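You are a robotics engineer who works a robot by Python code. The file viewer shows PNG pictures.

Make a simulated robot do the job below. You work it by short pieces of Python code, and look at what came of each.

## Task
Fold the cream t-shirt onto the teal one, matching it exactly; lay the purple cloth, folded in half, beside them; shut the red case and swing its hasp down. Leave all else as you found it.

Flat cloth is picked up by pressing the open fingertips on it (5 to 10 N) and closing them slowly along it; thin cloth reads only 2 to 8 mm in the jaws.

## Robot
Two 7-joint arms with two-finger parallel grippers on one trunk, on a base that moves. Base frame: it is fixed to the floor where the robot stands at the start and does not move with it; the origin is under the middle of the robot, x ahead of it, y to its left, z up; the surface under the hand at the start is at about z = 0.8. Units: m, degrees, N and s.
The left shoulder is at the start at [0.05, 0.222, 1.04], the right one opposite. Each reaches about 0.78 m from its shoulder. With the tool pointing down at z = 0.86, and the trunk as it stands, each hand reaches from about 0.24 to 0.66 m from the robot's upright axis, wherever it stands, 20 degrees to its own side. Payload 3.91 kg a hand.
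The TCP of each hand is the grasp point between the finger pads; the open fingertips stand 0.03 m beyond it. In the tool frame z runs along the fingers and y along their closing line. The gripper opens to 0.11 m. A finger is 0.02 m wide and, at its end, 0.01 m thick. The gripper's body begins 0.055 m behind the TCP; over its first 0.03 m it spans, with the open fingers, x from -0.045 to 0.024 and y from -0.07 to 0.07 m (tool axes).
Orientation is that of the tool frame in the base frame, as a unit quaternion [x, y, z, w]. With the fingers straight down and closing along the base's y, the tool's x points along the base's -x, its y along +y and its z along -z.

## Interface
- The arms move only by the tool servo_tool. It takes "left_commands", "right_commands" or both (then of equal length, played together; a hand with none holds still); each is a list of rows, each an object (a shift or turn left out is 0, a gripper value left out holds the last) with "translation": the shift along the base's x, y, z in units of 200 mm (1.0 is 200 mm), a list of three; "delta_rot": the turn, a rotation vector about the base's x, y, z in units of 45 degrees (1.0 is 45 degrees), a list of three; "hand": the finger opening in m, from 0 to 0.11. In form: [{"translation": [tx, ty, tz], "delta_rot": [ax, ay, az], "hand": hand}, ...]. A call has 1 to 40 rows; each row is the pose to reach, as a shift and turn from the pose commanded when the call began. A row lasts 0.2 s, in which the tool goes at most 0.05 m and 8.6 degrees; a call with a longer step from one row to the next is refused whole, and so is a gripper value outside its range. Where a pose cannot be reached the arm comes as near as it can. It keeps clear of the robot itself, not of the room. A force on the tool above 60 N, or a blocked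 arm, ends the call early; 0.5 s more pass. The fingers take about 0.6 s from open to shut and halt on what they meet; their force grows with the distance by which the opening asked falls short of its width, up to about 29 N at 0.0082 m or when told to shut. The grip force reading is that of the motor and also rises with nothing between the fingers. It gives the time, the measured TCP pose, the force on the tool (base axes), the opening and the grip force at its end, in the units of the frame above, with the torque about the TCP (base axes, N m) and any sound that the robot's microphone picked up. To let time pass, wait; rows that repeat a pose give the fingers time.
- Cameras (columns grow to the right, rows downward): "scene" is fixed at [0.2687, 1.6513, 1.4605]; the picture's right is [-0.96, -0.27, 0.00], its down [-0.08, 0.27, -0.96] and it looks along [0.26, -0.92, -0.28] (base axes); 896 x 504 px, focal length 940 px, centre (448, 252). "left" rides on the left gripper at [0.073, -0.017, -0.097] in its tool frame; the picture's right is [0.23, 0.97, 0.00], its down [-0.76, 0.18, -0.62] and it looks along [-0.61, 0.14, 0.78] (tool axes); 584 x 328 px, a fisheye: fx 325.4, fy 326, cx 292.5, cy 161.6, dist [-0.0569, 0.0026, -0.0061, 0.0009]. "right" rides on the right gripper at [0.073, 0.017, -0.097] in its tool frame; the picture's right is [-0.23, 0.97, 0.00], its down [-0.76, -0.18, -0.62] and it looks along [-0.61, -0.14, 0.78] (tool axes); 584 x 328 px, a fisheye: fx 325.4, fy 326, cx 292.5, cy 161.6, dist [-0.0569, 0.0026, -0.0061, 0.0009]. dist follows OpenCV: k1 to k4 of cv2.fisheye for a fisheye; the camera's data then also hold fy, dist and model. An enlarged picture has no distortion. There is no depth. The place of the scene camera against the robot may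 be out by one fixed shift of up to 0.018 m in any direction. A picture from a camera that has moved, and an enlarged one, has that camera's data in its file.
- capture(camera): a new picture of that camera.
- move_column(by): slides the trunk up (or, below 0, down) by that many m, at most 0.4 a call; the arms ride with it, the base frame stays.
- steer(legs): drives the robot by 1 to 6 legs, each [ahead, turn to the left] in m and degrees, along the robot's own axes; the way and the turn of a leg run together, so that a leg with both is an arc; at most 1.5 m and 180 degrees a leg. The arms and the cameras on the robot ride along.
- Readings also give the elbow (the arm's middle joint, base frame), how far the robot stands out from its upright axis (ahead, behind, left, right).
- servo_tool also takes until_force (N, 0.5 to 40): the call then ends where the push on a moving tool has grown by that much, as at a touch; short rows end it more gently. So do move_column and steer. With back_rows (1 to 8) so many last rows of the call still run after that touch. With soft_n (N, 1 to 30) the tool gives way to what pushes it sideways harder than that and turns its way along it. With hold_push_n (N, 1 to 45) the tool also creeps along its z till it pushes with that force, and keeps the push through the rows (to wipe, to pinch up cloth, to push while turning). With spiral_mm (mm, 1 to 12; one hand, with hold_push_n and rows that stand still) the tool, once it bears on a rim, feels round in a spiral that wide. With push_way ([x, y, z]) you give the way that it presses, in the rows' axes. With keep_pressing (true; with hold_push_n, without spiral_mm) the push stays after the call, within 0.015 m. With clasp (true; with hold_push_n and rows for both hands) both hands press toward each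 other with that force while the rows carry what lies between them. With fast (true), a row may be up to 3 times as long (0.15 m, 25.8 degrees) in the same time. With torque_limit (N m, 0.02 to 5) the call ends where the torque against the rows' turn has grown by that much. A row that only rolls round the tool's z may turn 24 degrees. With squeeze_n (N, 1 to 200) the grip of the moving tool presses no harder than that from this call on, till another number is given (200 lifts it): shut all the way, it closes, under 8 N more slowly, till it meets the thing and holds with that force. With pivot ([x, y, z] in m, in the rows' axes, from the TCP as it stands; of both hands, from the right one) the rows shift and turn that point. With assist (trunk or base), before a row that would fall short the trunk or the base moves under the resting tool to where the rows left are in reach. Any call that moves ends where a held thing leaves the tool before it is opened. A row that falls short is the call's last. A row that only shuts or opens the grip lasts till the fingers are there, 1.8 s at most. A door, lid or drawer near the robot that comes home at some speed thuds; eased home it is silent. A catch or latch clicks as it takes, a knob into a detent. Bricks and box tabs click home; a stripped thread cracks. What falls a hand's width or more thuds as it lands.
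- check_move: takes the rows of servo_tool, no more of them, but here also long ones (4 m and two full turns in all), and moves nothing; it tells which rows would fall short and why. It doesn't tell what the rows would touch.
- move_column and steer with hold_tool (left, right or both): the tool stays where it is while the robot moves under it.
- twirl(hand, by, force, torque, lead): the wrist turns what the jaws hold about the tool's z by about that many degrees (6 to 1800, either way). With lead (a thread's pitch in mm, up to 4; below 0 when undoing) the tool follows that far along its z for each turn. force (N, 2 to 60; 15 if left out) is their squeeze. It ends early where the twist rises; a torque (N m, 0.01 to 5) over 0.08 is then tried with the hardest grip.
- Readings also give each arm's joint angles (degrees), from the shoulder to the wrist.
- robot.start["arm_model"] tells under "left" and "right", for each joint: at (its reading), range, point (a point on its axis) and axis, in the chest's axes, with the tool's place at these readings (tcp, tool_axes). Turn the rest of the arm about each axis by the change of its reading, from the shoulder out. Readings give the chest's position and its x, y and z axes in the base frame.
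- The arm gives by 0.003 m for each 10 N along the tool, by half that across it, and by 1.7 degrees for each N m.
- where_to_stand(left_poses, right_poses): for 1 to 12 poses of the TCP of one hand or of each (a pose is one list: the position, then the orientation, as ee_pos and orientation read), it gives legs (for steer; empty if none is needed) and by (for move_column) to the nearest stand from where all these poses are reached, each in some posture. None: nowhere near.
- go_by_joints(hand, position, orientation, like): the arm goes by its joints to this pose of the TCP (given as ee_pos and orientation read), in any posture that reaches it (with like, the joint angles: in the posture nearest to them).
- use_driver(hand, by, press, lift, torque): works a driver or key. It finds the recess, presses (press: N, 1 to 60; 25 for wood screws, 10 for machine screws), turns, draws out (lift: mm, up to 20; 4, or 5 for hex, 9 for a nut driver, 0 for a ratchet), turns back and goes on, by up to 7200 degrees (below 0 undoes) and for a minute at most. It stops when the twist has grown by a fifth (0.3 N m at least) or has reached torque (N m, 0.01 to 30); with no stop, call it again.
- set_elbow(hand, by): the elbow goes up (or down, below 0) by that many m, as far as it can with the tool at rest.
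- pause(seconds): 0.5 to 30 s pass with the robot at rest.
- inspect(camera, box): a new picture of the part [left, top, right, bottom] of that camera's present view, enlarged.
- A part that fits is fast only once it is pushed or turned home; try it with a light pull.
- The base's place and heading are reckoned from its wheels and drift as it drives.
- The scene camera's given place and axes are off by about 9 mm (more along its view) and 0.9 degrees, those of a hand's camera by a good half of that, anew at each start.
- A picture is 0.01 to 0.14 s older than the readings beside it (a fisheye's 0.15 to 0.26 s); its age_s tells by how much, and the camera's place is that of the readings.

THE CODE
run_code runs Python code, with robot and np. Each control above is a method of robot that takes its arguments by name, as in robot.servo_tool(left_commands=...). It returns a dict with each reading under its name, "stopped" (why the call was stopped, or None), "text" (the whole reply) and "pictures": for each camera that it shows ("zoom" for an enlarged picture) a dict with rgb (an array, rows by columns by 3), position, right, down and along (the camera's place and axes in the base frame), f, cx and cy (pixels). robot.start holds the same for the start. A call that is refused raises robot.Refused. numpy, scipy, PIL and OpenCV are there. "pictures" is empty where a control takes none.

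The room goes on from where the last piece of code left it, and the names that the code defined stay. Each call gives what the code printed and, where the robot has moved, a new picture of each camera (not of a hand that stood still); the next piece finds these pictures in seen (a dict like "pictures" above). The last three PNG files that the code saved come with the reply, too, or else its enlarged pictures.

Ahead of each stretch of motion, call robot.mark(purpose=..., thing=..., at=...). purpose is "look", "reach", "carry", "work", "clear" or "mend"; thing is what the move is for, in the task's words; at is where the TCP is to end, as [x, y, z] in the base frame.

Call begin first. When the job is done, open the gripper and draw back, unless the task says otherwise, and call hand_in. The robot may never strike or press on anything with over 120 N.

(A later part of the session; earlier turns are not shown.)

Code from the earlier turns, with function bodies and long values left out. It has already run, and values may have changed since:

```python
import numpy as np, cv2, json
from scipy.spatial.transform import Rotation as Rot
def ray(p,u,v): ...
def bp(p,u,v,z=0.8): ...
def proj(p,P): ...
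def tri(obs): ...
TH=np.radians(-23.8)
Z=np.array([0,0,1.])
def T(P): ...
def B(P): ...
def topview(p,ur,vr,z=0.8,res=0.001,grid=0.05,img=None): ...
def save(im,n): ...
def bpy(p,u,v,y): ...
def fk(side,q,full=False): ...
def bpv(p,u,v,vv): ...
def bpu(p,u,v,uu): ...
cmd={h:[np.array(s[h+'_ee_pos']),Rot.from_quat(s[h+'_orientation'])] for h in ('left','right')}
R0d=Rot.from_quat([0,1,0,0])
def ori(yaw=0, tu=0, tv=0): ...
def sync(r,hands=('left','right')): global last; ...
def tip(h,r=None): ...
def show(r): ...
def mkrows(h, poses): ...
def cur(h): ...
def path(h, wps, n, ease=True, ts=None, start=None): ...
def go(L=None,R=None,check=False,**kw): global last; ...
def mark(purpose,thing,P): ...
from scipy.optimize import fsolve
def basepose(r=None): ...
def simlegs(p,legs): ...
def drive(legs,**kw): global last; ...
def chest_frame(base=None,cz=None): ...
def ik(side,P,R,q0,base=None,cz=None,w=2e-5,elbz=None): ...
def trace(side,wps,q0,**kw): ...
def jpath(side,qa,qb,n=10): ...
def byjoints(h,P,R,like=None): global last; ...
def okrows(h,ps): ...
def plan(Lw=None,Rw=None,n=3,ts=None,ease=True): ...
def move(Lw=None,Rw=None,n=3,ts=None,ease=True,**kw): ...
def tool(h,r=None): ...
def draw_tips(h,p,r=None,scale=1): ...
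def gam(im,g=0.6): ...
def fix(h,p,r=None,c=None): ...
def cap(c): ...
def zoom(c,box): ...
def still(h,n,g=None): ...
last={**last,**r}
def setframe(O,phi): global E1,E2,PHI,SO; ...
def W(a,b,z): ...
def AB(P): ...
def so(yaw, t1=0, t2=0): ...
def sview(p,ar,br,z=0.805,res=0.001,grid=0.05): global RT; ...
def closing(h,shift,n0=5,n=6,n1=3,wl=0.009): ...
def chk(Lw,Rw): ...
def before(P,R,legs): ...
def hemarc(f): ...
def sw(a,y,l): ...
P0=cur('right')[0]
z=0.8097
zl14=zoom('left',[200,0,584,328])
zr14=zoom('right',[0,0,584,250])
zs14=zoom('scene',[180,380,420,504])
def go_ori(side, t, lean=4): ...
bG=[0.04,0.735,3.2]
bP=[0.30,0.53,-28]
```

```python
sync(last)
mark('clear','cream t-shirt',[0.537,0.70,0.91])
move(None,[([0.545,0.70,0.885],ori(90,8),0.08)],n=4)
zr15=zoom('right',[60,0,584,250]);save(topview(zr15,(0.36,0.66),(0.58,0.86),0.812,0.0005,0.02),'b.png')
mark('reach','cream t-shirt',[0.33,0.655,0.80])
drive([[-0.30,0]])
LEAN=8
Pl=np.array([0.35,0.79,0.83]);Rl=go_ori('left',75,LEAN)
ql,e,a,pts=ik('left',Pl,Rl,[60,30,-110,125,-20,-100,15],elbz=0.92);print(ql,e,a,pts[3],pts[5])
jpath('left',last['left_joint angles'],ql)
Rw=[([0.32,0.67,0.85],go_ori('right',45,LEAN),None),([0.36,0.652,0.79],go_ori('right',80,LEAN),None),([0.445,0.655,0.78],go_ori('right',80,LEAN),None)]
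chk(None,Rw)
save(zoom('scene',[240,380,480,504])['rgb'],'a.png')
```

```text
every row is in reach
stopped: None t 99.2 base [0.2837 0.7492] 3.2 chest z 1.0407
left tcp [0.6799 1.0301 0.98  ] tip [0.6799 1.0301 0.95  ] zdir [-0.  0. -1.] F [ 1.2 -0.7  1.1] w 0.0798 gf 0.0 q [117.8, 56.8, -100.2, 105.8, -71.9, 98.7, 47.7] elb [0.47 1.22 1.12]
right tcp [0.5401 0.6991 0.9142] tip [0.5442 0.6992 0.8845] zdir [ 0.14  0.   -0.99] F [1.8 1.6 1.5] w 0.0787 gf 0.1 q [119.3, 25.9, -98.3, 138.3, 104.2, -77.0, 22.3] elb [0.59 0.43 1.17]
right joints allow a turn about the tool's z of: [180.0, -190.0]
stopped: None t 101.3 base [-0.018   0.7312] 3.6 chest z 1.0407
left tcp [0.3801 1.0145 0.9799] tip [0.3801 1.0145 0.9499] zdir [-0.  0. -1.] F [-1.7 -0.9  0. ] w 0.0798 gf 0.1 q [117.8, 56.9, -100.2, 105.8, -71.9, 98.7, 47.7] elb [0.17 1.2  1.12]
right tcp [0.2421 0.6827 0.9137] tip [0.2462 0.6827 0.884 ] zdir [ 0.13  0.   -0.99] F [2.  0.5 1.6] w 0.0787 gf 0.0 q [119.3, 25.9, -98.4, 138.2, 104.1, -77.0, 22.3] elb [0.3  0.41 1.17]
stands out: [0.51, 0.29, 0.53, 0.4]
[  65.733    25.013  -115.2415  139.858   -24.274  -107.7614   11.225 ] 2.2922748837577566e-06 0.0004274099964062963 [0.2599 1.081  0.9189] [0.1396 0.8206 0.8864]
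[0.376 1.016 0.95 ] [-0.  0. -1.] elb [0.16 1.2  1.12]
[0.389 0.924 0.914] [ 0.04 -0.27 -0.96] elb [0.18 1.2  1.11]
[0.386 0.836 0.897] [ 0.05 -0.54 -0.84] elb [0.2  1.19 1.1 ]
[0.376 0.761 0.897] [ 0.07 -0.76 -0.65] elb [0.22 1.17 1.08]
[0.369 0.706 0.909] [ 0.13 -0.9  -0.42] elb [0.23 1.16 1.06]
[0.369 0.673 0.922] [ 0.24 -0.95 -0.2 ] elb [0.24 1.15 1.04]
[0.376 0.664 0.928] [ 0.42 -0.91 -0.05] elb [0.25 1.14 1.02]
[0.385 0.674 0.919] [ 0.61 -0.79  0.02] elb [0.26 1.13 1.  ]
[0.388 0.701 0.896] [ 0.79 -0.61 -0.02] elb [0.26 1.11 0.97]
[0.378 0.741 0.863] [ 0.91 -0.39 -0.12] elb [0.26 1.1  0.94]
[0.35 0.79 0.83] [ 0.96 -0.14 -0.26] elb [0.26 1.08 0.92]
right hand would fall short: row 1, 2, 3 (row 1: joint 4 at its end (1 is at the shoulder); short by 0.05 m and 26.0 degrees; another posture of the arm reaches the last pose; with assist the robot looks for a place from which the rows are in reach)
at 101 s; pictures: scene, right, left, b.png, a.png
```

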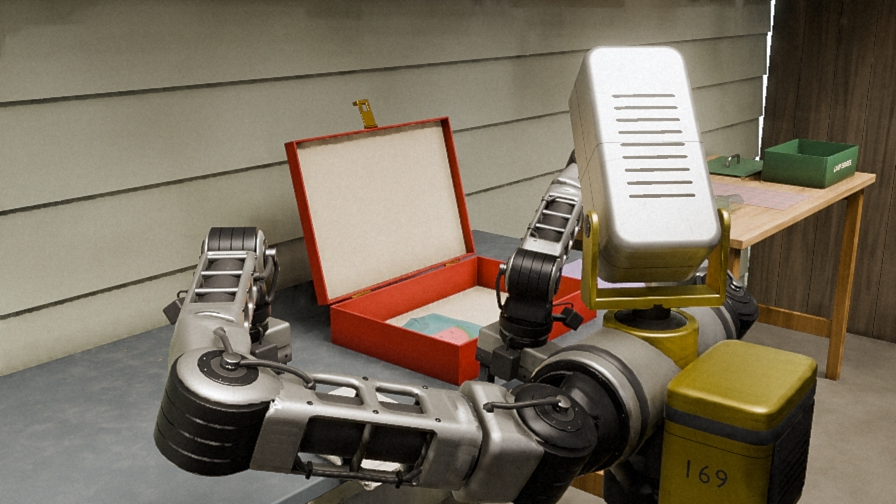

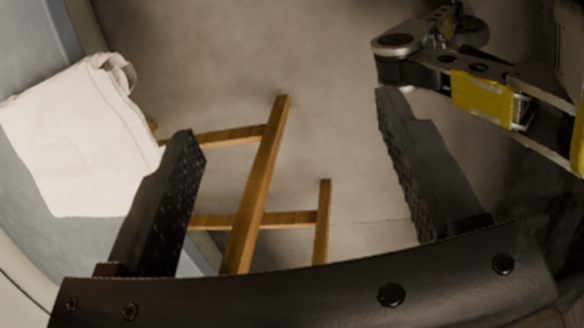

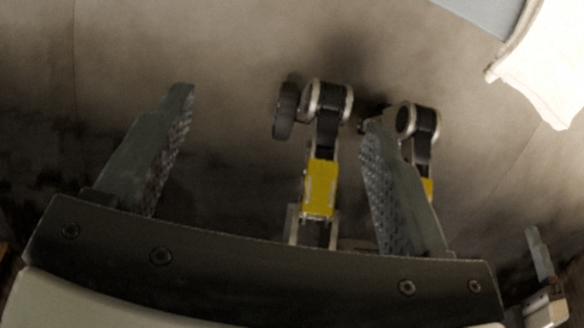

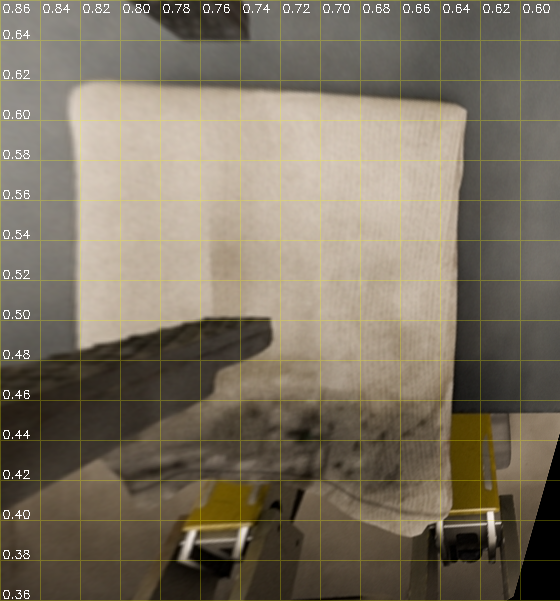

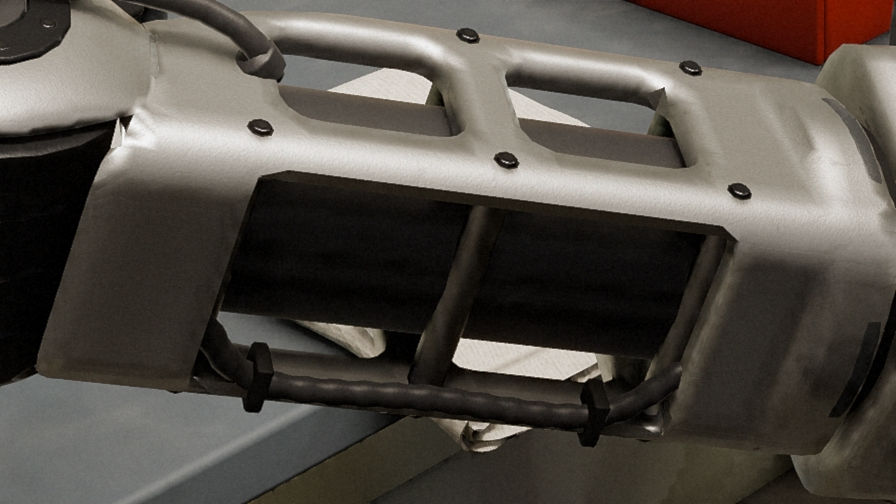

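```python
Rw=[([0.35,0.665,0.89],go_ori('right',30,LEAN),None),([0.38,0.655,0.85],go_ori('right',57,LEAN),None),([0.36,0.645,0.785],go_ori('right',78,LEAN),0.085)]
_,Rr=plan(None,Rw);print(len(Rr));chk(None,Rr+[([0.445,0.655,0.78],go_ori('right',78,LEAN),None)])
trace('right',Rw,last['right_joint angles'])
Pl=np.array([0.41,0.86,0.93]);Rl=go_ori('left',55,LEAN)
ql,e,a,pts=ik('left',Pl,Rl,[80,35,-90,125,20,-100,15],elbz=1.0);print(ql,e,a,pts[3],pts[5])
jpath('left',last['left_joint angles'],ql)
```

```text
13
right hand would fall short: row 7, 8, 9, 10, 11, 12, 13, 14 (row 7: joint 4 at its end (1 is at the shoulder); short by 0.018 m and 9.0 degrees; another posture of the arm reaches the last pose; with assist the robot looks for a place from which the rows are in reach)
[0.35  0.665 0.89 ] [ 119.   38. -107.  141.   73.  -74.   18.] err 0.000 0.0 elb [0.27 0.36 1.15] wr [0.24 0.63 1.08]
[0.38  0.655 0.85 ] [ 104.   26. -124.  142.   26.  -93.   38.] err 0.022 3.2 elb [0.32 0.42 1.1 ] wr [0.21 0.65 0.96]
[0.36  0.645 0.785] [  71.   29. -135.  136.  -31. -113.   29.] err 0.000 0.0 elb [0.3  0.4  0.94] wr [0.15 0.61 0.83]
[ 78.4771  46.5538 -74.0838 142.      37.1337 -89.2144  -8.3785] 0.003430702189310197 0.5978145390193655 [0.2201 1.1721 1.0024] [0.2358 0.889  1.0568]
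[0.376 1.016 0.95 ] [-0.  0. -1.] elb [0.16 1.2  1.12]
[0.375 0.916 0.949] [ 0.03 -0.36 -0.93] elb [0.17 1.2  1.11]
[0.365 0.828 0.975] [ 0.02 -0.67 -0.74] elb [0.18 1.2  1.1 ]
[0.359 0.764 1.021] [ 0.04 -0.88 -0.46] elb [0.19 1.2  1.09]
[0.364 0.728 1.071] [ 0.13 -0.98 -0.18] elb [0.2  1.19 1.08]
[0.385 0.718 1.108] [ 0.29 -0.96  0.05] elb [0.2  1.19 1.07]
[0.416 0.728 1.119] [ 0.5  -0.86  0.15] elb [0.21 1.19 1.06]
[0.444 0.751 1.099] [ 0.7  -0.71  0.1 ] elb [0.21 1.18 1.04]
[0.458 0.782 1.053] [ 0.84 -0.53 -0.07] elb [0.22 1.18 1.03]
[0.448 0.818 0.991] [ 0.88 -0.34 -0.32] elb [0.22 1.18 1.02]
[0.413 0.859 0.93 ] [ 0.81 -0.14 -0.58] elb [0.22 1.17 1.  ]
at 101 s; pictures: scene
```

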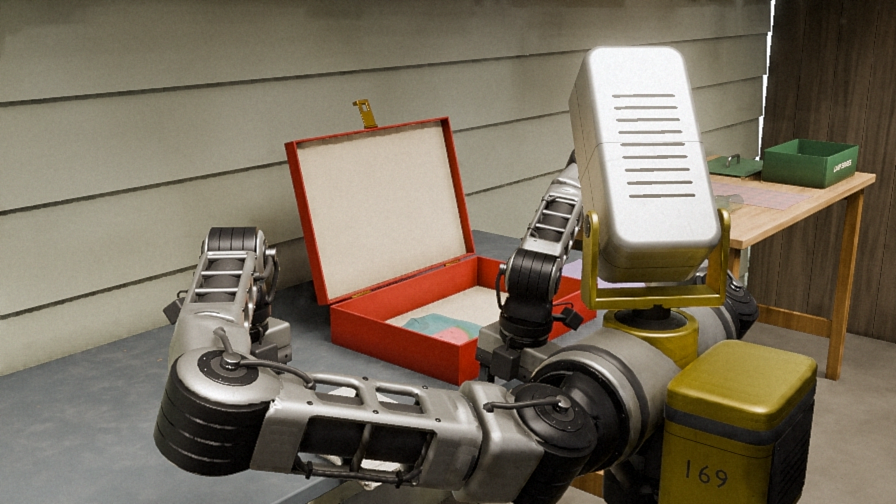

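```python
Rw=[([0.36,0.67,0.89],go_ori('right',28,LEAN),None),([0.425,0.665,0.875],go_ori('right',55,LEAN),None),([0.39,0.655,0.845],go_ori('right',77,LEAN),None),([0.355,0.645,0.785],go_ori('right',80,LEAN),0.085)]
_,Rr=plan(None,Rw);print(len(Rr));t=chk(None,Rr+[([0.445,0.655,0.78],go_ori('right',80,LEAN),None)])
Pl=np.array([0.44,0.84,0.90]);Rl=go_ori('left',60,LEAN)
ql,e,a,pts=ik('left',Pl,Rl,[80,35,-90,125,20,-100,15],elbz=0.99);print(ql,e,a,pts[3],pts[5])
jpath('left',last['left_joint angles'],ql)
if 'every row' in t:
    mark('reach','cream t-shirt',[0.326,0.641,0.79])
    go(None,Rr)
```

```text
15
every row is in reach
[ 77.4199  42.9467 -85.3576 137.2893  21.2681 -84.0766  -3.4898] 3.2655013234448013e-06 0.001527432606335459 [0.2319 1.1581 0.9919] [0.2513 0.8706 1.0089]
[0.376 1.016 0.95 ] [-0.  0. -1.] elb [0.16 1.2  1.12]
[0.379 0.923 0.94 ] [ 0.03 -0.33 -0.94] elb [0.17 1.2  1.11]
[0.373 0.838 0.955] [ 0.03 -0.62 -0.78] elb [0.18 1.2  1.1 ]
[0.37  0.772 0.987] [ 0.05 -0.84 -0.54] elb [0.19 1.19 1.09]
[0.377 0.731 1.025] [ 0.13 -0.95 -0.28] elb [0.2  1.19 1.08]
[0.396 0.713 1.055] [ 0.27 -0.96 -0.07] elb [0.21 1.18 1.07]
[0.424 0.716 1.066] [ 0.47 -0.88  0.06] elb [0.22 1.18 1.05]
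[0.452 0.734 1.051] [ 0.67 -0.74  0.06] elb [0.22 1.17 1.04]
[0.47  0.763 1.012] [ 0.82 -0.56 -0.07] elb [0.23 1.17 1.02]
[0.467 0.799 0.958] [ 0.89 -0.36 -0.27] elb [0.23 1.16 1.01]
[0.44 0.84 0.9 ] [ 0.86 -0.14 -0.5 ] elb [0.23 1.16 0.99]
stopped: None t 105.4 base [-0.0159  0.7293] 3.7 chest z 1.0405
left tcp [0.3793 1.0144 0.98  ] tip [0.3792 1.0145 0.95  ] zdir [-0.  0. -1.] F [-0.2 -1.   0.7] w 0.0798 gf 0.1 q [117.8, 56.8, -100.2, 105.8, -71.9, 98.7, 47.7] elb [0.17 1.2  1.12]
right tcp [0.326  0.6406 0.79  ] tip [0.3552 0.6449 0.7848] zdir [ 0.97  0.14 -0.17] F [0.5 1.9 3.2] w 0.0838 gf 0.1 q [67.9, 28.9, -134.6, 135.8, -35.8, -114.5, 26.4] elb [0.3  0.4  0.93]
right joints allow a turn about the tool's z of: [170.0, -200.0]
at 105 s; pictures: scene, right
```

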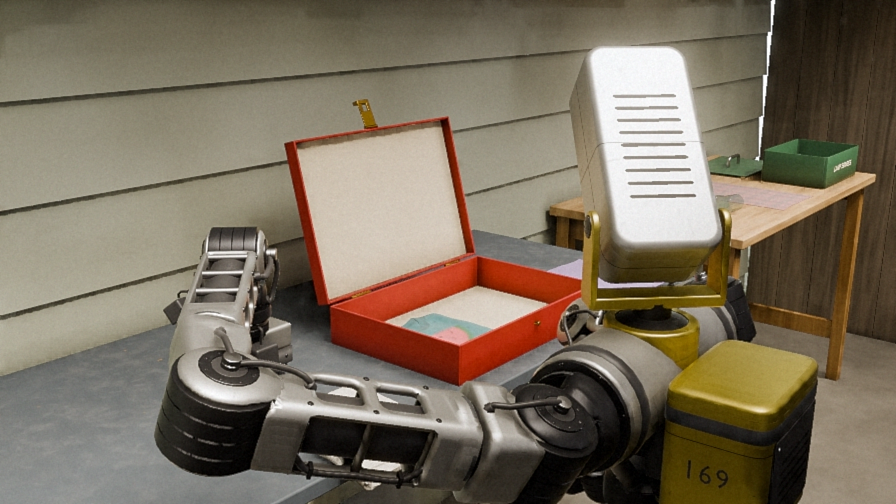

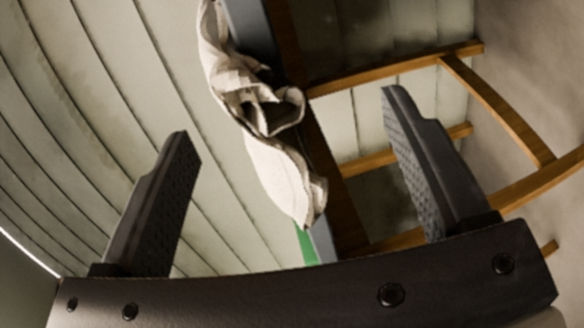

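```python
mark('reach','cream t-shirt',[0.326,0.80,0.79])
byjoints('left',Pl,Rl,ql)
move([([0.39,0.815,0.845],go_ori('left',77,LEAN),None),([0.355,0.80,0.785],go_ori('left',80,LEAN),0.085)],None)
zlB=zoom('left',[150,0,450,270]);zrB=zoom('right',[150,0,450,270])
save(gam(np.hstack([np.rot90(zlB['rgb'],1),np.rot90(zrB['rgb'],-1)]),0.7),'a.png')
save(zoom('scene',[270,380,470,504])['rgb'],'b.png')
```

```text
stopped: None t 110.3 base [-0.0159  0.7293] 3.7 chest z 1.041
left tcp [0.4138 0.8438 0.9144] tip [0.4394 0.8396 0.8995] zdir [ 0.86 -0.14 -0.5 ] F [ 2.1 -0.7 -0.5] w 0.0798 gf 0.1 q [75.8, 43.1, -83.9, 138.1, 20.9, -85.0, -4.3] elb [0.23 1.16 0.99]
right tcp [0.3258 0.6408 0.7905] tip [0.3551 0.6451 0.7853] zdir [ 0.97  0.14 -0.17] F [-1.2  1.5  4. ] w 0.0838 gf 0.0 q [67.9, 28.9, -134.6, 135.8, -35.8, -114.6, 26.4] elb [0.3  0.4  0.93]
every row is in reach
stopped: None t 112.4 base [-0.0159  0.7293] 3.7 chest z 1.041
left tcp [0.3271 0.8042 0.7907] tip [0.3564 0.8001 0.7856] zdir [ 0.98 -0.14 -0.17] F [1.  2.2 0.1] w 0.0838 gf 0.1 q [50.9, 31.3, -113.1, 131.2, -43.1, -97.6, 8.6] elb [0.21 1.11 0.87]
right tcp [0.3258 0.6406 0.7904] tip [0.355  0.6449 0.7852] zdir [ 0.97  0.14 -0.17] F [-0.8  1.8  3.9] w 0.0838 gf 0.1 q [67.9, 28.9, -134.6, 135.8, -35.8, -114.6, 26.4] elb [0.3  0.4  0.93]
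left joints allow a turn about the tool's z of: [210.0, -190.0]
at 112 s; pictures: scene, left, a.png, b.png
```

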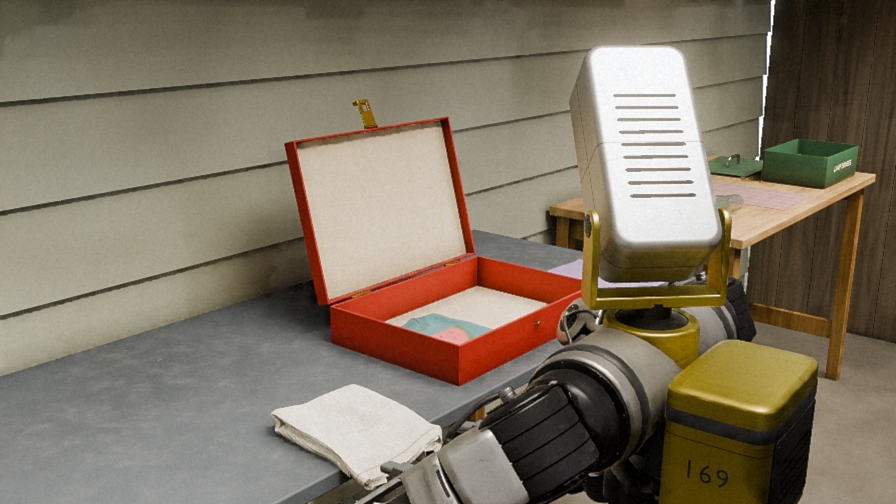

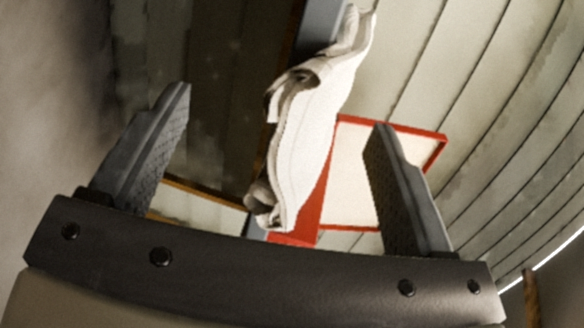

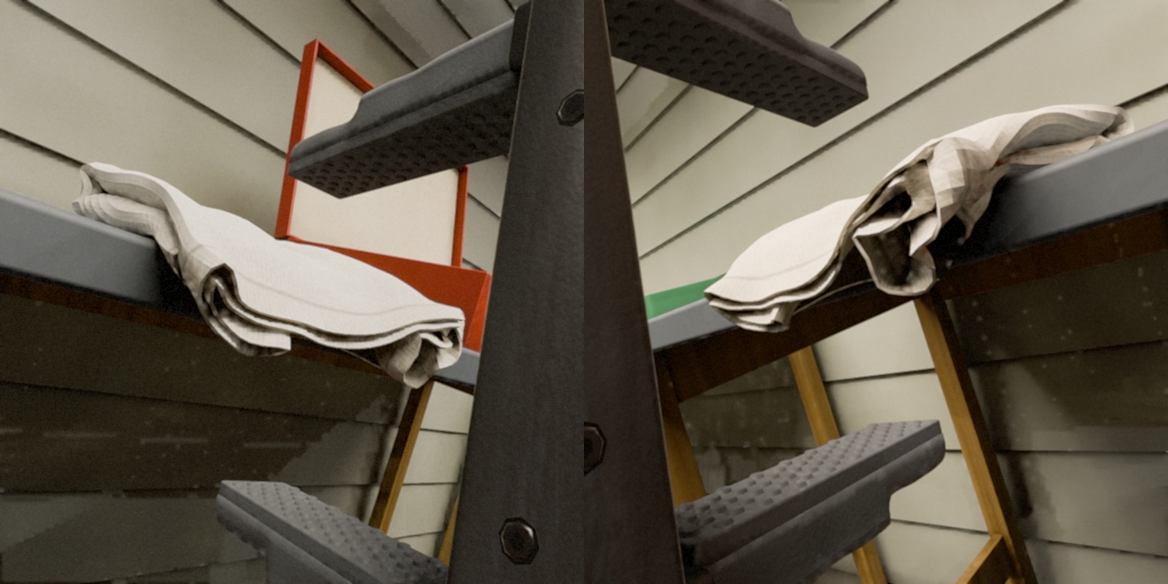

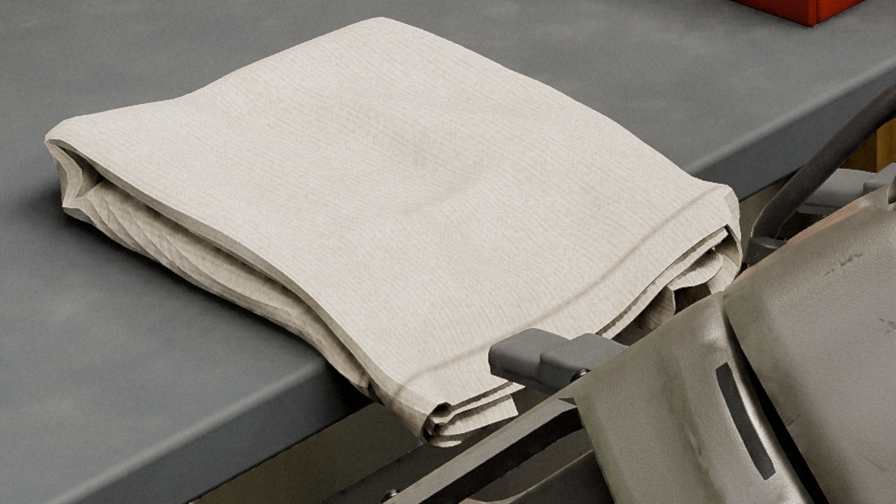

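```python
oL=lambda x,y:(zlB,583-y,x)
oR=lambda x,y:(zrB,y,583-(x-584))
for n,o in dict(hemLeft=[oL(232,270),oR(706,292)],flapLeftTip=[oL(290,350),oR(785,329)],rightLoopBottom=[oL(415,387),oR(915,294)],hemRight=[oL(463,310),oR(935,140)]).items():
    X,e=tri(o);print(n,T(X),np.round(e,4))
def bpuo(o,uu): return bpu(o[0],o[1],o[2],uu)
for uu in (0.42,0.435,0.45):
    print(uu,'tipR',bpuo(oR(962,243),uu),'collar R',bpuo(oR(835,290),uu),'collar L',bpuo(oL(360,357),uu),'edge top L',bpuo(oL(60,208),uu),'edge bot L',bpuo(oL(60,280),uu),'edge top R',bpuo(oR(1100,148),uu))
zlC=zoom('left',[235,30,345,150]);zrC=zoom('right',[205,30,335,170])
save(gam(np.hstack([np.rot90(zlC['rgb'],1),np.rot90(zrC['rgb'],-1)]),0.55),'a.png')
zlD=zoom('left',[225,110,335,240]);zrD=zoom('right',[235,110,345,240])
save(gam(np.hstack([np.rot90(zlD['rgb'],1),np.rot90(zrD['rgb'],-1)]),0.55),'b.png')
```

```text
hemLeft [0.3971 0.796  0.7977] [0.0007 0.0007]
flapLeftTip [0.4061 0.7522 0.7707] [0.0029 0.0029]
rightLoopBottom [0.4003 0.6677 0.7699] [0.0003 0.0003]
hemRight [0.4028 0.6423 0.8182] [0.0003 0.0003]
0.42 tipR [0.42   0.6545 0.782 ] collar R [0.42   0.7252 0.7787] collar L [0.42   0.6943 0.7768] edge top L [0.42   0.8463 0.7985] edge bot L [0.42   0.8398 0.777 ] edge top R [0.42   0.6011 0.7969]
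0.435 tipR [0.435  0.663  0.7818] collar R [0.435  0.7397 0.7782] collar L [0.435  0.6777 0.7756] edge top L [0.435  0.8425 0.7991] edge bot L [0.435  0.8355 0.7757] edge top R [0.435 0.605 0.798]
0.45 tipR [0.45   0.6714 0.7816] collar R [0.45   0.7543 0.7777] collar L [0.45   0.6612 0.7743] edge top L [0.45   0.8387 0.7997] edge bot L [0.45   0.8312 0.7745] edge top R [0.45   0.6089 0.799 ]
at 112 s; pictures: a.png, b.png
```

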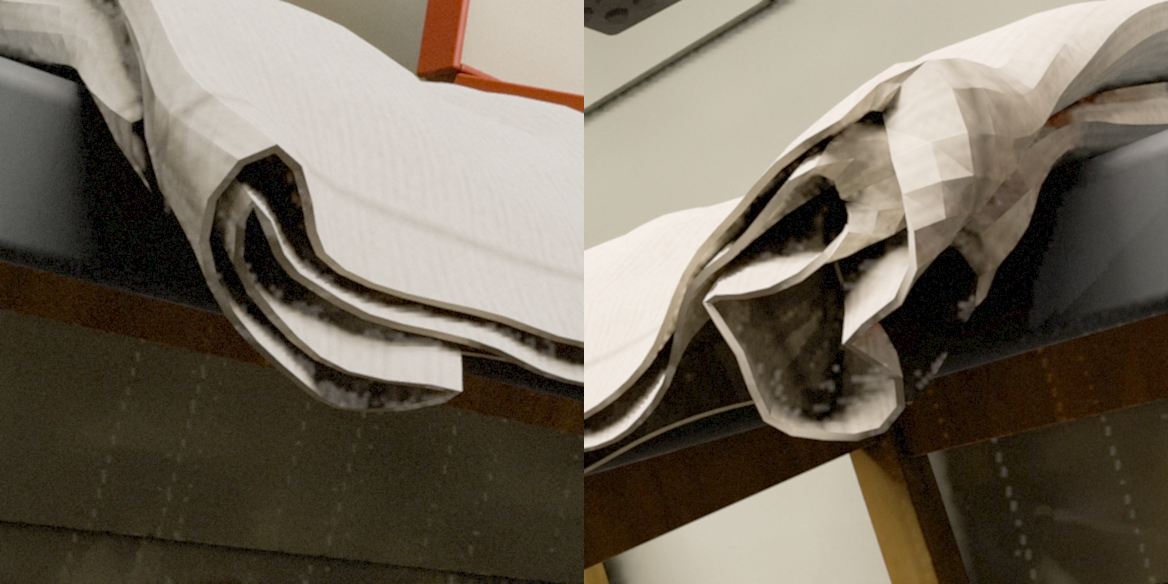

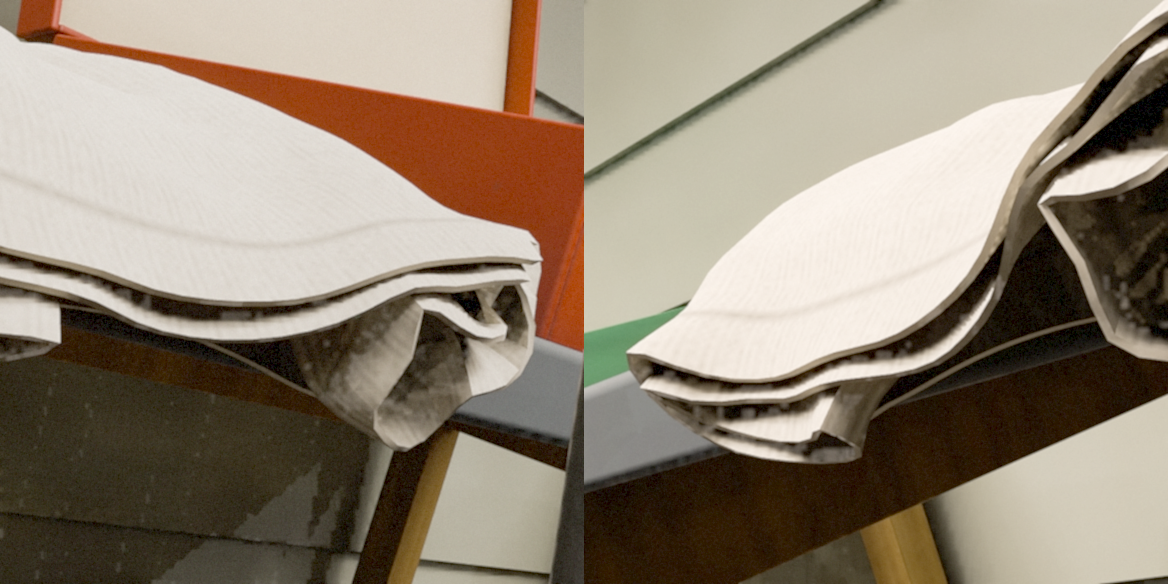

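```python
sync(last)
mark('reach','cream t-shirt',[0.42,0.787,0.797])
move([([0.385,0.793,0.797],go_ori('left',80,LEAN),0.086),([0.449,0.783,0.7905],go_ori('left',80,LEAN),None)],[([0.385,0.648,0.797],go_ori('right',80,LEAN),0.086),([0.449,0.657,0.7905],go_ori('right',80,LEAN),None)],n=9,ts=[1,3])
zlB=zoom('left',[150,0,450,270]);zrB=zoom('right',[150,0,450,270])
save(gam(np.hstack([np.rot90(zlB['rgb'],1),np.rot90(zrB['rgb'],-1)]),0.55),'a.png')
```

```text
every row is in reach
stopped: None t 114.7 base [-0.0159  0.7293] 3.7 chest z 1.0405
left tcp [0.4194 0.7874 0.7956] tip [0.4487 0.7832 0.7906] zdir [ 0.98 -0.14 -0.17] F [1.7 2.2 0.5] w 0.0868 gf 0.0 q [58.5, 28.5, -105.5, 118.8, -30.9, -84.9, 11.8] elb [0.24 1.09 0.89]
right tcp [0.42   0.6538 0.7955] tip [0.4493 0.6578 0.7904] zdir [ 0.98  0.13 -0.17] F [1.3 1.5 2.9] w 0.0866 gf 0.1 q [64.5, 37.1, -114.0, 125.1, -30.5, -91.6, 19.3] elb [0.28 0.36 0.93]
left joints allow a turn about the tool's z of: [230.0, -210.0] | right joints allow a turn about the tool's z of: [220.0, -220.0]
at 115 s; pictures: scene, right, left, a.png
```

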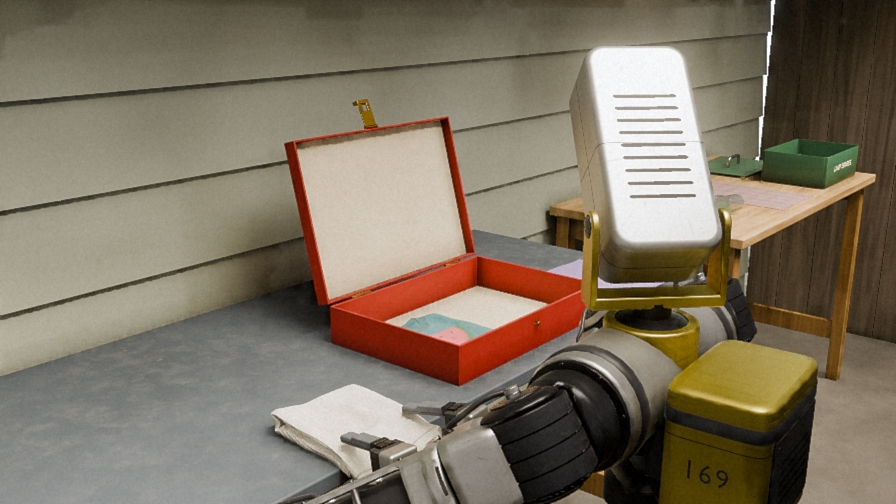

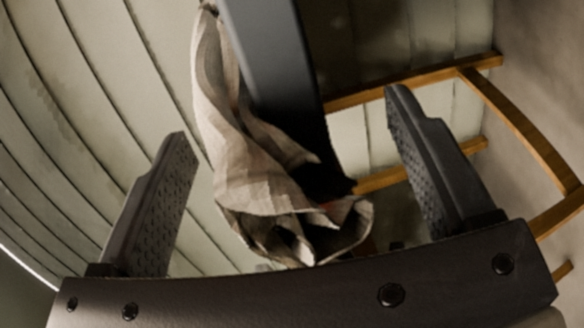

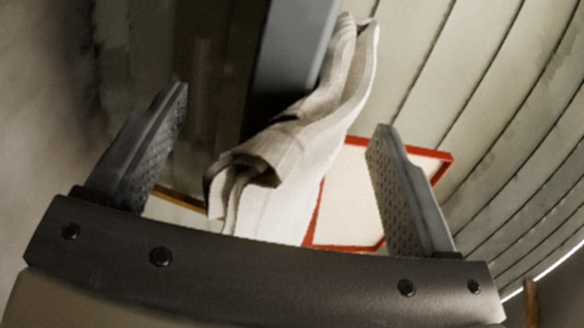

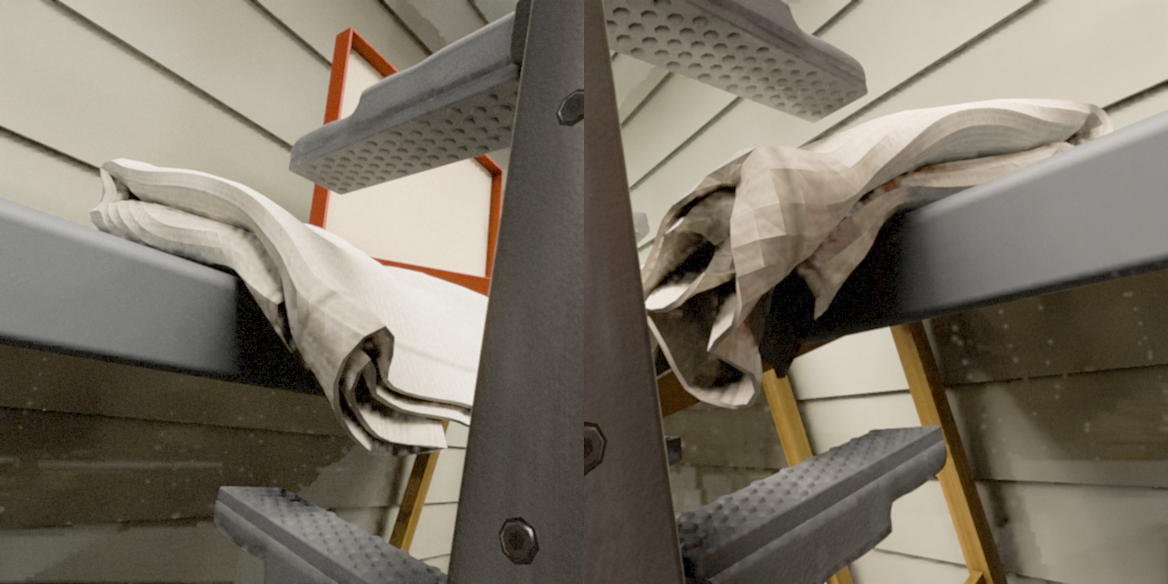

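```python
for uu in (0.41,0.42,0.43,0.44):
    print(uu,'R shoulder tip',bpuo(oR(820,316),uu),'R collar tip',bpuo(oR(780,375),uu),'L shoulder',bpuo(oL(293,350),uu),bpuo(oL(280,302),uu))
def bpz(o,z): return T(bp(o[0],o[1],o[2],z))
print('edge',bpz(oL(100,232),0.7995),bpz(oR(1100,140),0.7995),bpz(oL(100,355),0.771),bpz(oR(1100,277),0.771))
print('earlier left ray',[bpu(zlC,583-150,160,uu) for uu in (0.42,0.43)],[bpu(zlC,583-187,150,uu) for uu in (0.42,0.43)])
print(T(tri([(zlC,583-187,150),oL(293,350)])[0]),T(tri([(zlC,583-122,140),oL(280,302)])[0]),T(tri([(zrC,303,583-(978-584)),oR(820,316)])[0]))
```

```text
0.41 R shoulder tip [0.41   0.6438 0.7829] R collar tip [0.41   0.6619 0.7723] L shoulder [0.41   0.8096 0.7881] [0.41   0.8162 0.7962]
0.42 R shoulder tip [0.42   0.6542 0.782 ] R collar tip [0.42   0.6749 0.7699] L shoulder [0.42   0.801  0.7871] [0.42   0.8085 0.7963]
0.43 R shoulder tip [0.43   0.6645 0.7811] R collar tip [0.43   0.6878 0.7676] L shoulder [0.43   0.7925 0.7861] [0.43   0.8009 0.7964]
0.44 R shoulder tip [0.44   0.6749 0.7803] R collar tip [0.44   0.7008 0.7652] L shoulder [0.44   0.784  0.7852] [0.44   0.7932 0.7965]
edge [0.4742 0.8288 0.7995] [0.4589 0.5993 0.7995] [0.4598 0.8246 0.771 ] [0.4644 0.6094 0.771 ]
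earlier left ray [array([0.42  , 0.8021, 0.794 ]), array([0.43  , 0.7971, 0.7942])] [array([0.42  , 0.8018, 0.7891]), array([0.43  , 0.7968, 0.7889])]
[0.4163 0.8039 0.7883] [0.4289 0.8017 0.7966] [0.416  0.6501 0.7828]
at 115 s; pictures: none, as the robot has not moved
```

```python
mark('work','cream t-shirt',[0.416,0.787,0.812])
def cl(h):
    P,R,_=cur(h);o=[]
    for i,g in enumerate([0.074,0.062,0.05,0.038,0.026,0.014],1):
        o.append((P+np.array([-0.004,0,0.016])*min(i/5,1),R,g))
    return o+[(o[-1][0],R,0.0)]*5
r=go(cl('left'),cl('right'),squeeze_n=14)
zlB=zoom('left',[150,0,450,270]);zrB=zoom('right',[150,0,450,270])
save(gam(np.hstack([np.rot90(zlB['rgb'],1),np.rot90(zrB['rgb'],-1)]),0.55),'a.png')
save(zoom('scene',[270,380,470,504])['rgb'],'b.png')
```

```text
stopped: None t 119.1 base [-0.0159  0.7293] 3.7 chest z 1.0406
left tcp [0.4157 0.7877 0.8121] tip [0.4449 0.7835 0.8071] zdir [ 0.98 -0.14 -0.17] F [1.9 2.1 0.8] w 0.0068 gf 20.4 q [59.3, 29.1, -104.1, 121.8, -29.4, -86.3, 9.7] elb [0.24 1.1  0.9 ]
right tcp [0.4161 0.6535 0.8122] tip [0.4454 0.6575 0.8071] zdir [ 0.98  0.14 -0.17] F [1.2 0.7 2.9] w 0.0082 gf 13.8 q [65.5, 37.9, -112.9, 128.2, -29.2, -92.7, 17.2] elb [0.28 0.36 0.93]
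left joints allow a turn about the tool's z of: [230.0, -210.0] | right joints allow a turn about the tool's z of: [220.0, -220.0]
at 119 s; pictures: scene, right, left, a.png, b.png
```

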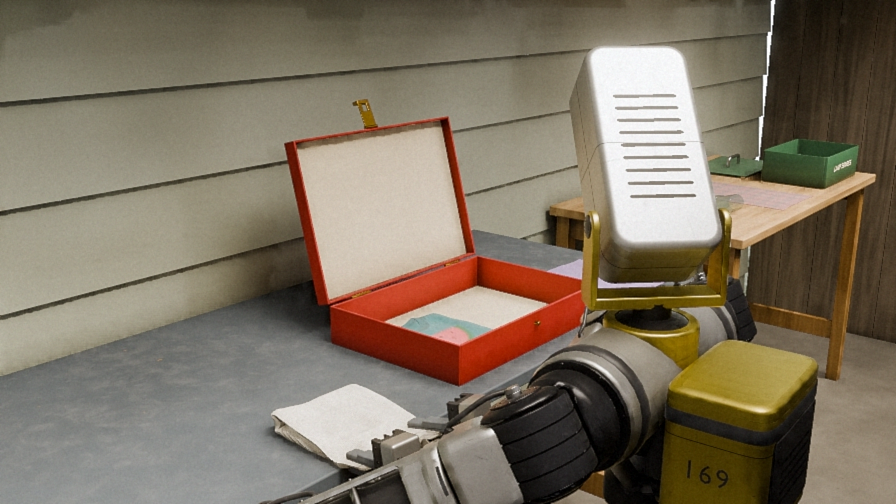

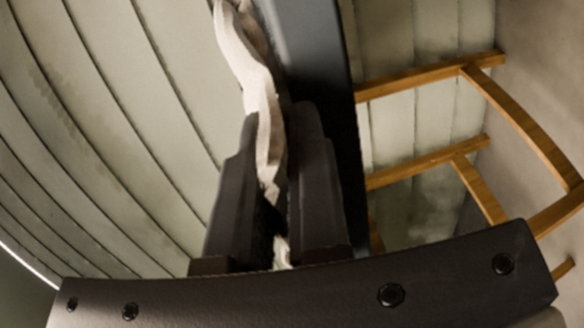

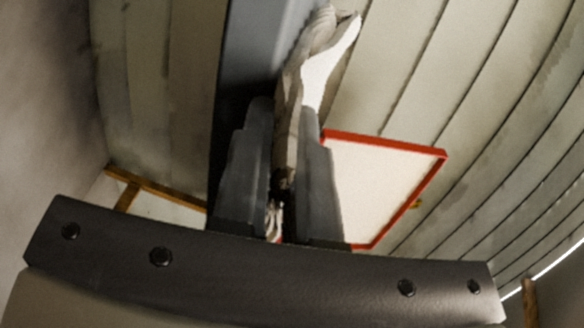

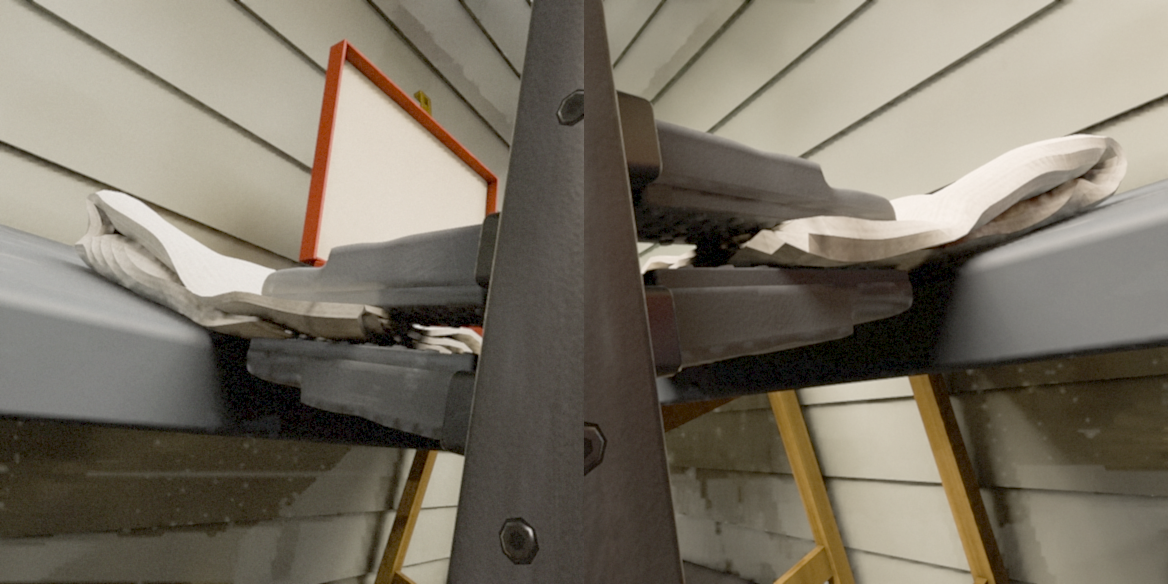

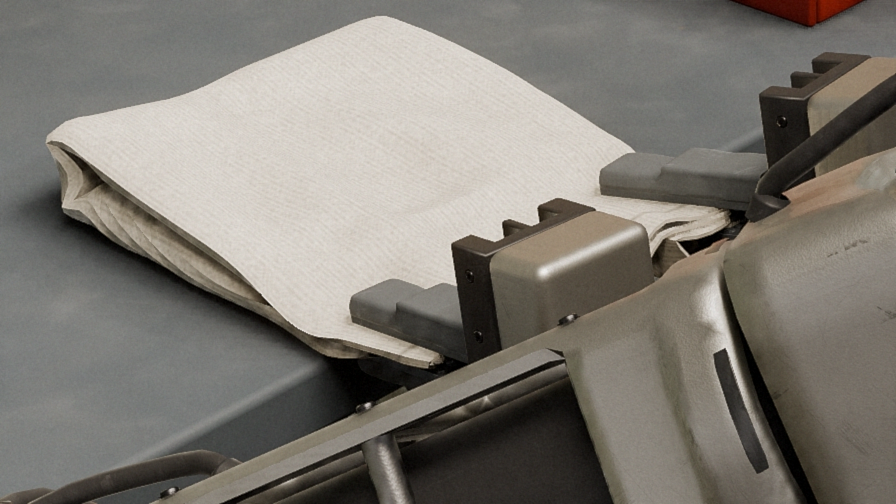

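```python
sync(last)
mark('carry','cream t-shirt',[0.495,0.787,1.11])
def lf(h,v): return [([u,v,z],go_ori(h,t,LEAN),None) for u,z,t in ((0.452,0.86,62),(0.472,0.92,42),(0.492,0.98,22),(0.50,1.08,8))]
move(lf('left',0.7835),lf('right',0.6575),n=18)
save(zoom('scene',[250,100,560,420])['rgb'],'b.png')
```

```text
every row is in reach
stopped: None t 123.2 base [-0.0159  0.7293] 3.7 chest z 1.0407
left tcp [0.4955 0.7875 1.1095] tip [0.4996 0.7834 1.0801] zdir [ 0.13 -0.14 -0.98] F [2.  1.1 1. ] w 0.0065 gf 19.5 q [112.3, 8.3, -73.8, 56.4, 98.3, -106.7, -40.9] elb [0.29 1.   1.16]
right tcp [0.4951 0.6535 1.1089] tip [0.4993 0.6576 1.0795] zdir [ 0.14  0.14 -0.98] F [-0.1 -0.5  1.2] w 0.0078 gf 12.5 q [114.6, 23.3, -78.9, 69.4, 103.2, -105.5, -36.0] elb [0.31 0.43 1.16]
left joints allow a turn about the tool's z of: [130.0, -210.0] | right joints allow a turn about the tool's z of: [210.0, -130.0]
at 123 s; pictures: scene, right, left, b.png
```

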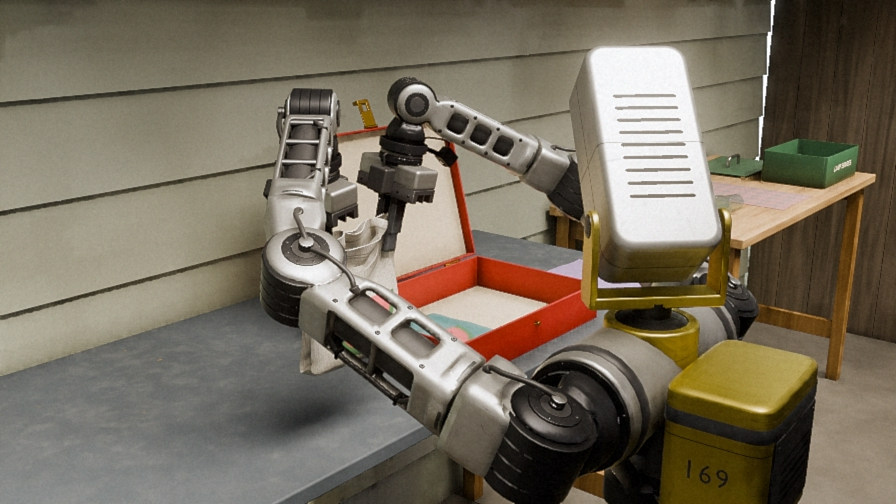

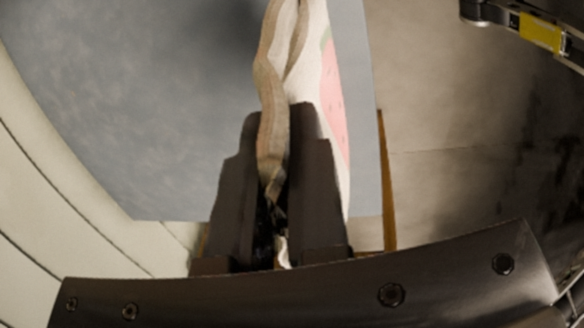

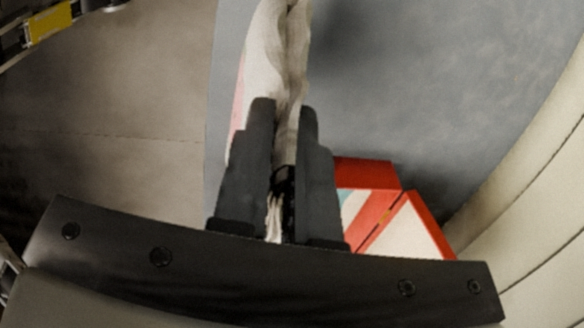

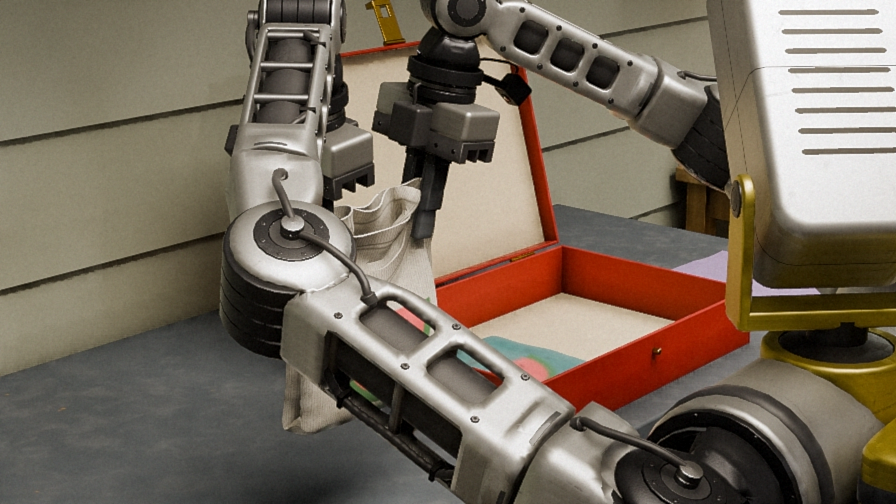

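```python
mark('carry','cream t-shirt',[0.575,0.423,1.11])
b0=basepose();dh=Rot.from_rotvec(Z*np.radians(b0[2]))
def rel(x,y,z): return dh.apply([x,y,0])+[b0[0],b0[1],z]
move([(rel(0.375,0.063,1.08),dh*go_ori('left',5,LEAN),None)],[(rel(0.375,-0.063,1.08),dh*go_ori('right',5,LEAN),None)],n=7)
def route(goal,r1=0.1,r2=0.1,guess=None):
    p0=basepose()
    f=lambda x:[[r1,x[0]],[x[1],0],[r2,goal[2]-p0[2]-x[0]]]
    d=np.array(goal[:2])-p0[:2]
    x=fsolve(lambda x:simlegs(p0,f(x))[:2]-goal[:2],guess or [np.degrees(np.arctan2(d[1],d[0]))-p0[2],np.linalg.norm(d)-r1-r2])
    legs=[[float(a),float(b)] for a,b in f(x)];print(legs,simlegs(p0,legs));return legs
drive(route([0.215,0.36,0],0.11,0.11))
zl16=zoom('left',[200,0,584,120]);zr16=zoom('right',[0,0,384,120])
save(np.hstack([topview(p,(0.48,0.84),(0.2,0.52),0.82,0.0006,0.02) for p in (zl16,zr16)]),'b.png')
```

```text
every row is in reach
stopped: None t 125.1 base [-0.0159  0.7293] 3.7 chest z 1.0408
left tcp [0.3514 0.8204 1.1088] tip [0.3542 0.8163 1.0792] zdir [ 0.09 -0.14 -0.99] F [1.6 0.3 0.4] w 0.0065 gf 19.5 q [118.5, 28.3, -75.1, 96.9, 117.6, -104.0, -13.0] elb [0.25 1.09 1.17]
right tcp [0.3589 0.6859 1.1089] tip [0.3612 0.6901 1.0793] zdir [ 0.08  0.14 -0.99] F [ 2.2 -0.   1.7] w 0.0078 gf 13.3 q [119.5, 28.5, -76.4, 97.1, 118.1, -103.3, -13.6] elb [0.29 0.4  1.18]
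left joints allow a turn about the tool's z of: [160.0, -220.0] | right joints allow a turn about the tool's z of: [220.0, -160.0]
[[0.11, -78.58032170364437], [0.2568812237432558, 0.0], [0.11, 74.88032170364437]] [0.215 0.36  0.   ]
stopped: None t 134.0 base [0.2247 0.3644] 1.7 chest z 1.0408
left tcp [0.5942 0.4426 1.1088] tip [0.5968 0.4385 1.0792] zdir [ 0.09 -0.14 -0.99] F [ 2.4  0.1 -0.5] w 0.0065 gf 19.2 q [118.4, 28.3, -75.1, 96.8, 117.5, -104.2, -12.7] elb [0.5  0.72 1.17]
right tcp [0.5985 0.3082 1.1089] tip [0.6009 0.3124 1.0793] zdir [ 0.08  0.14 -0.99] F [-0.  -0.2  0.6] w 0.0074 gf 12.2 q [119.3, 28.4, -76.2, 96.9, 118.0, -103.4, -13.7] elb [0.52 0.03 1.18]
stands out: [0.42, 0.29, 0.41, 0.41]
at 134 s; pictures: scene, right, left, b.png
```

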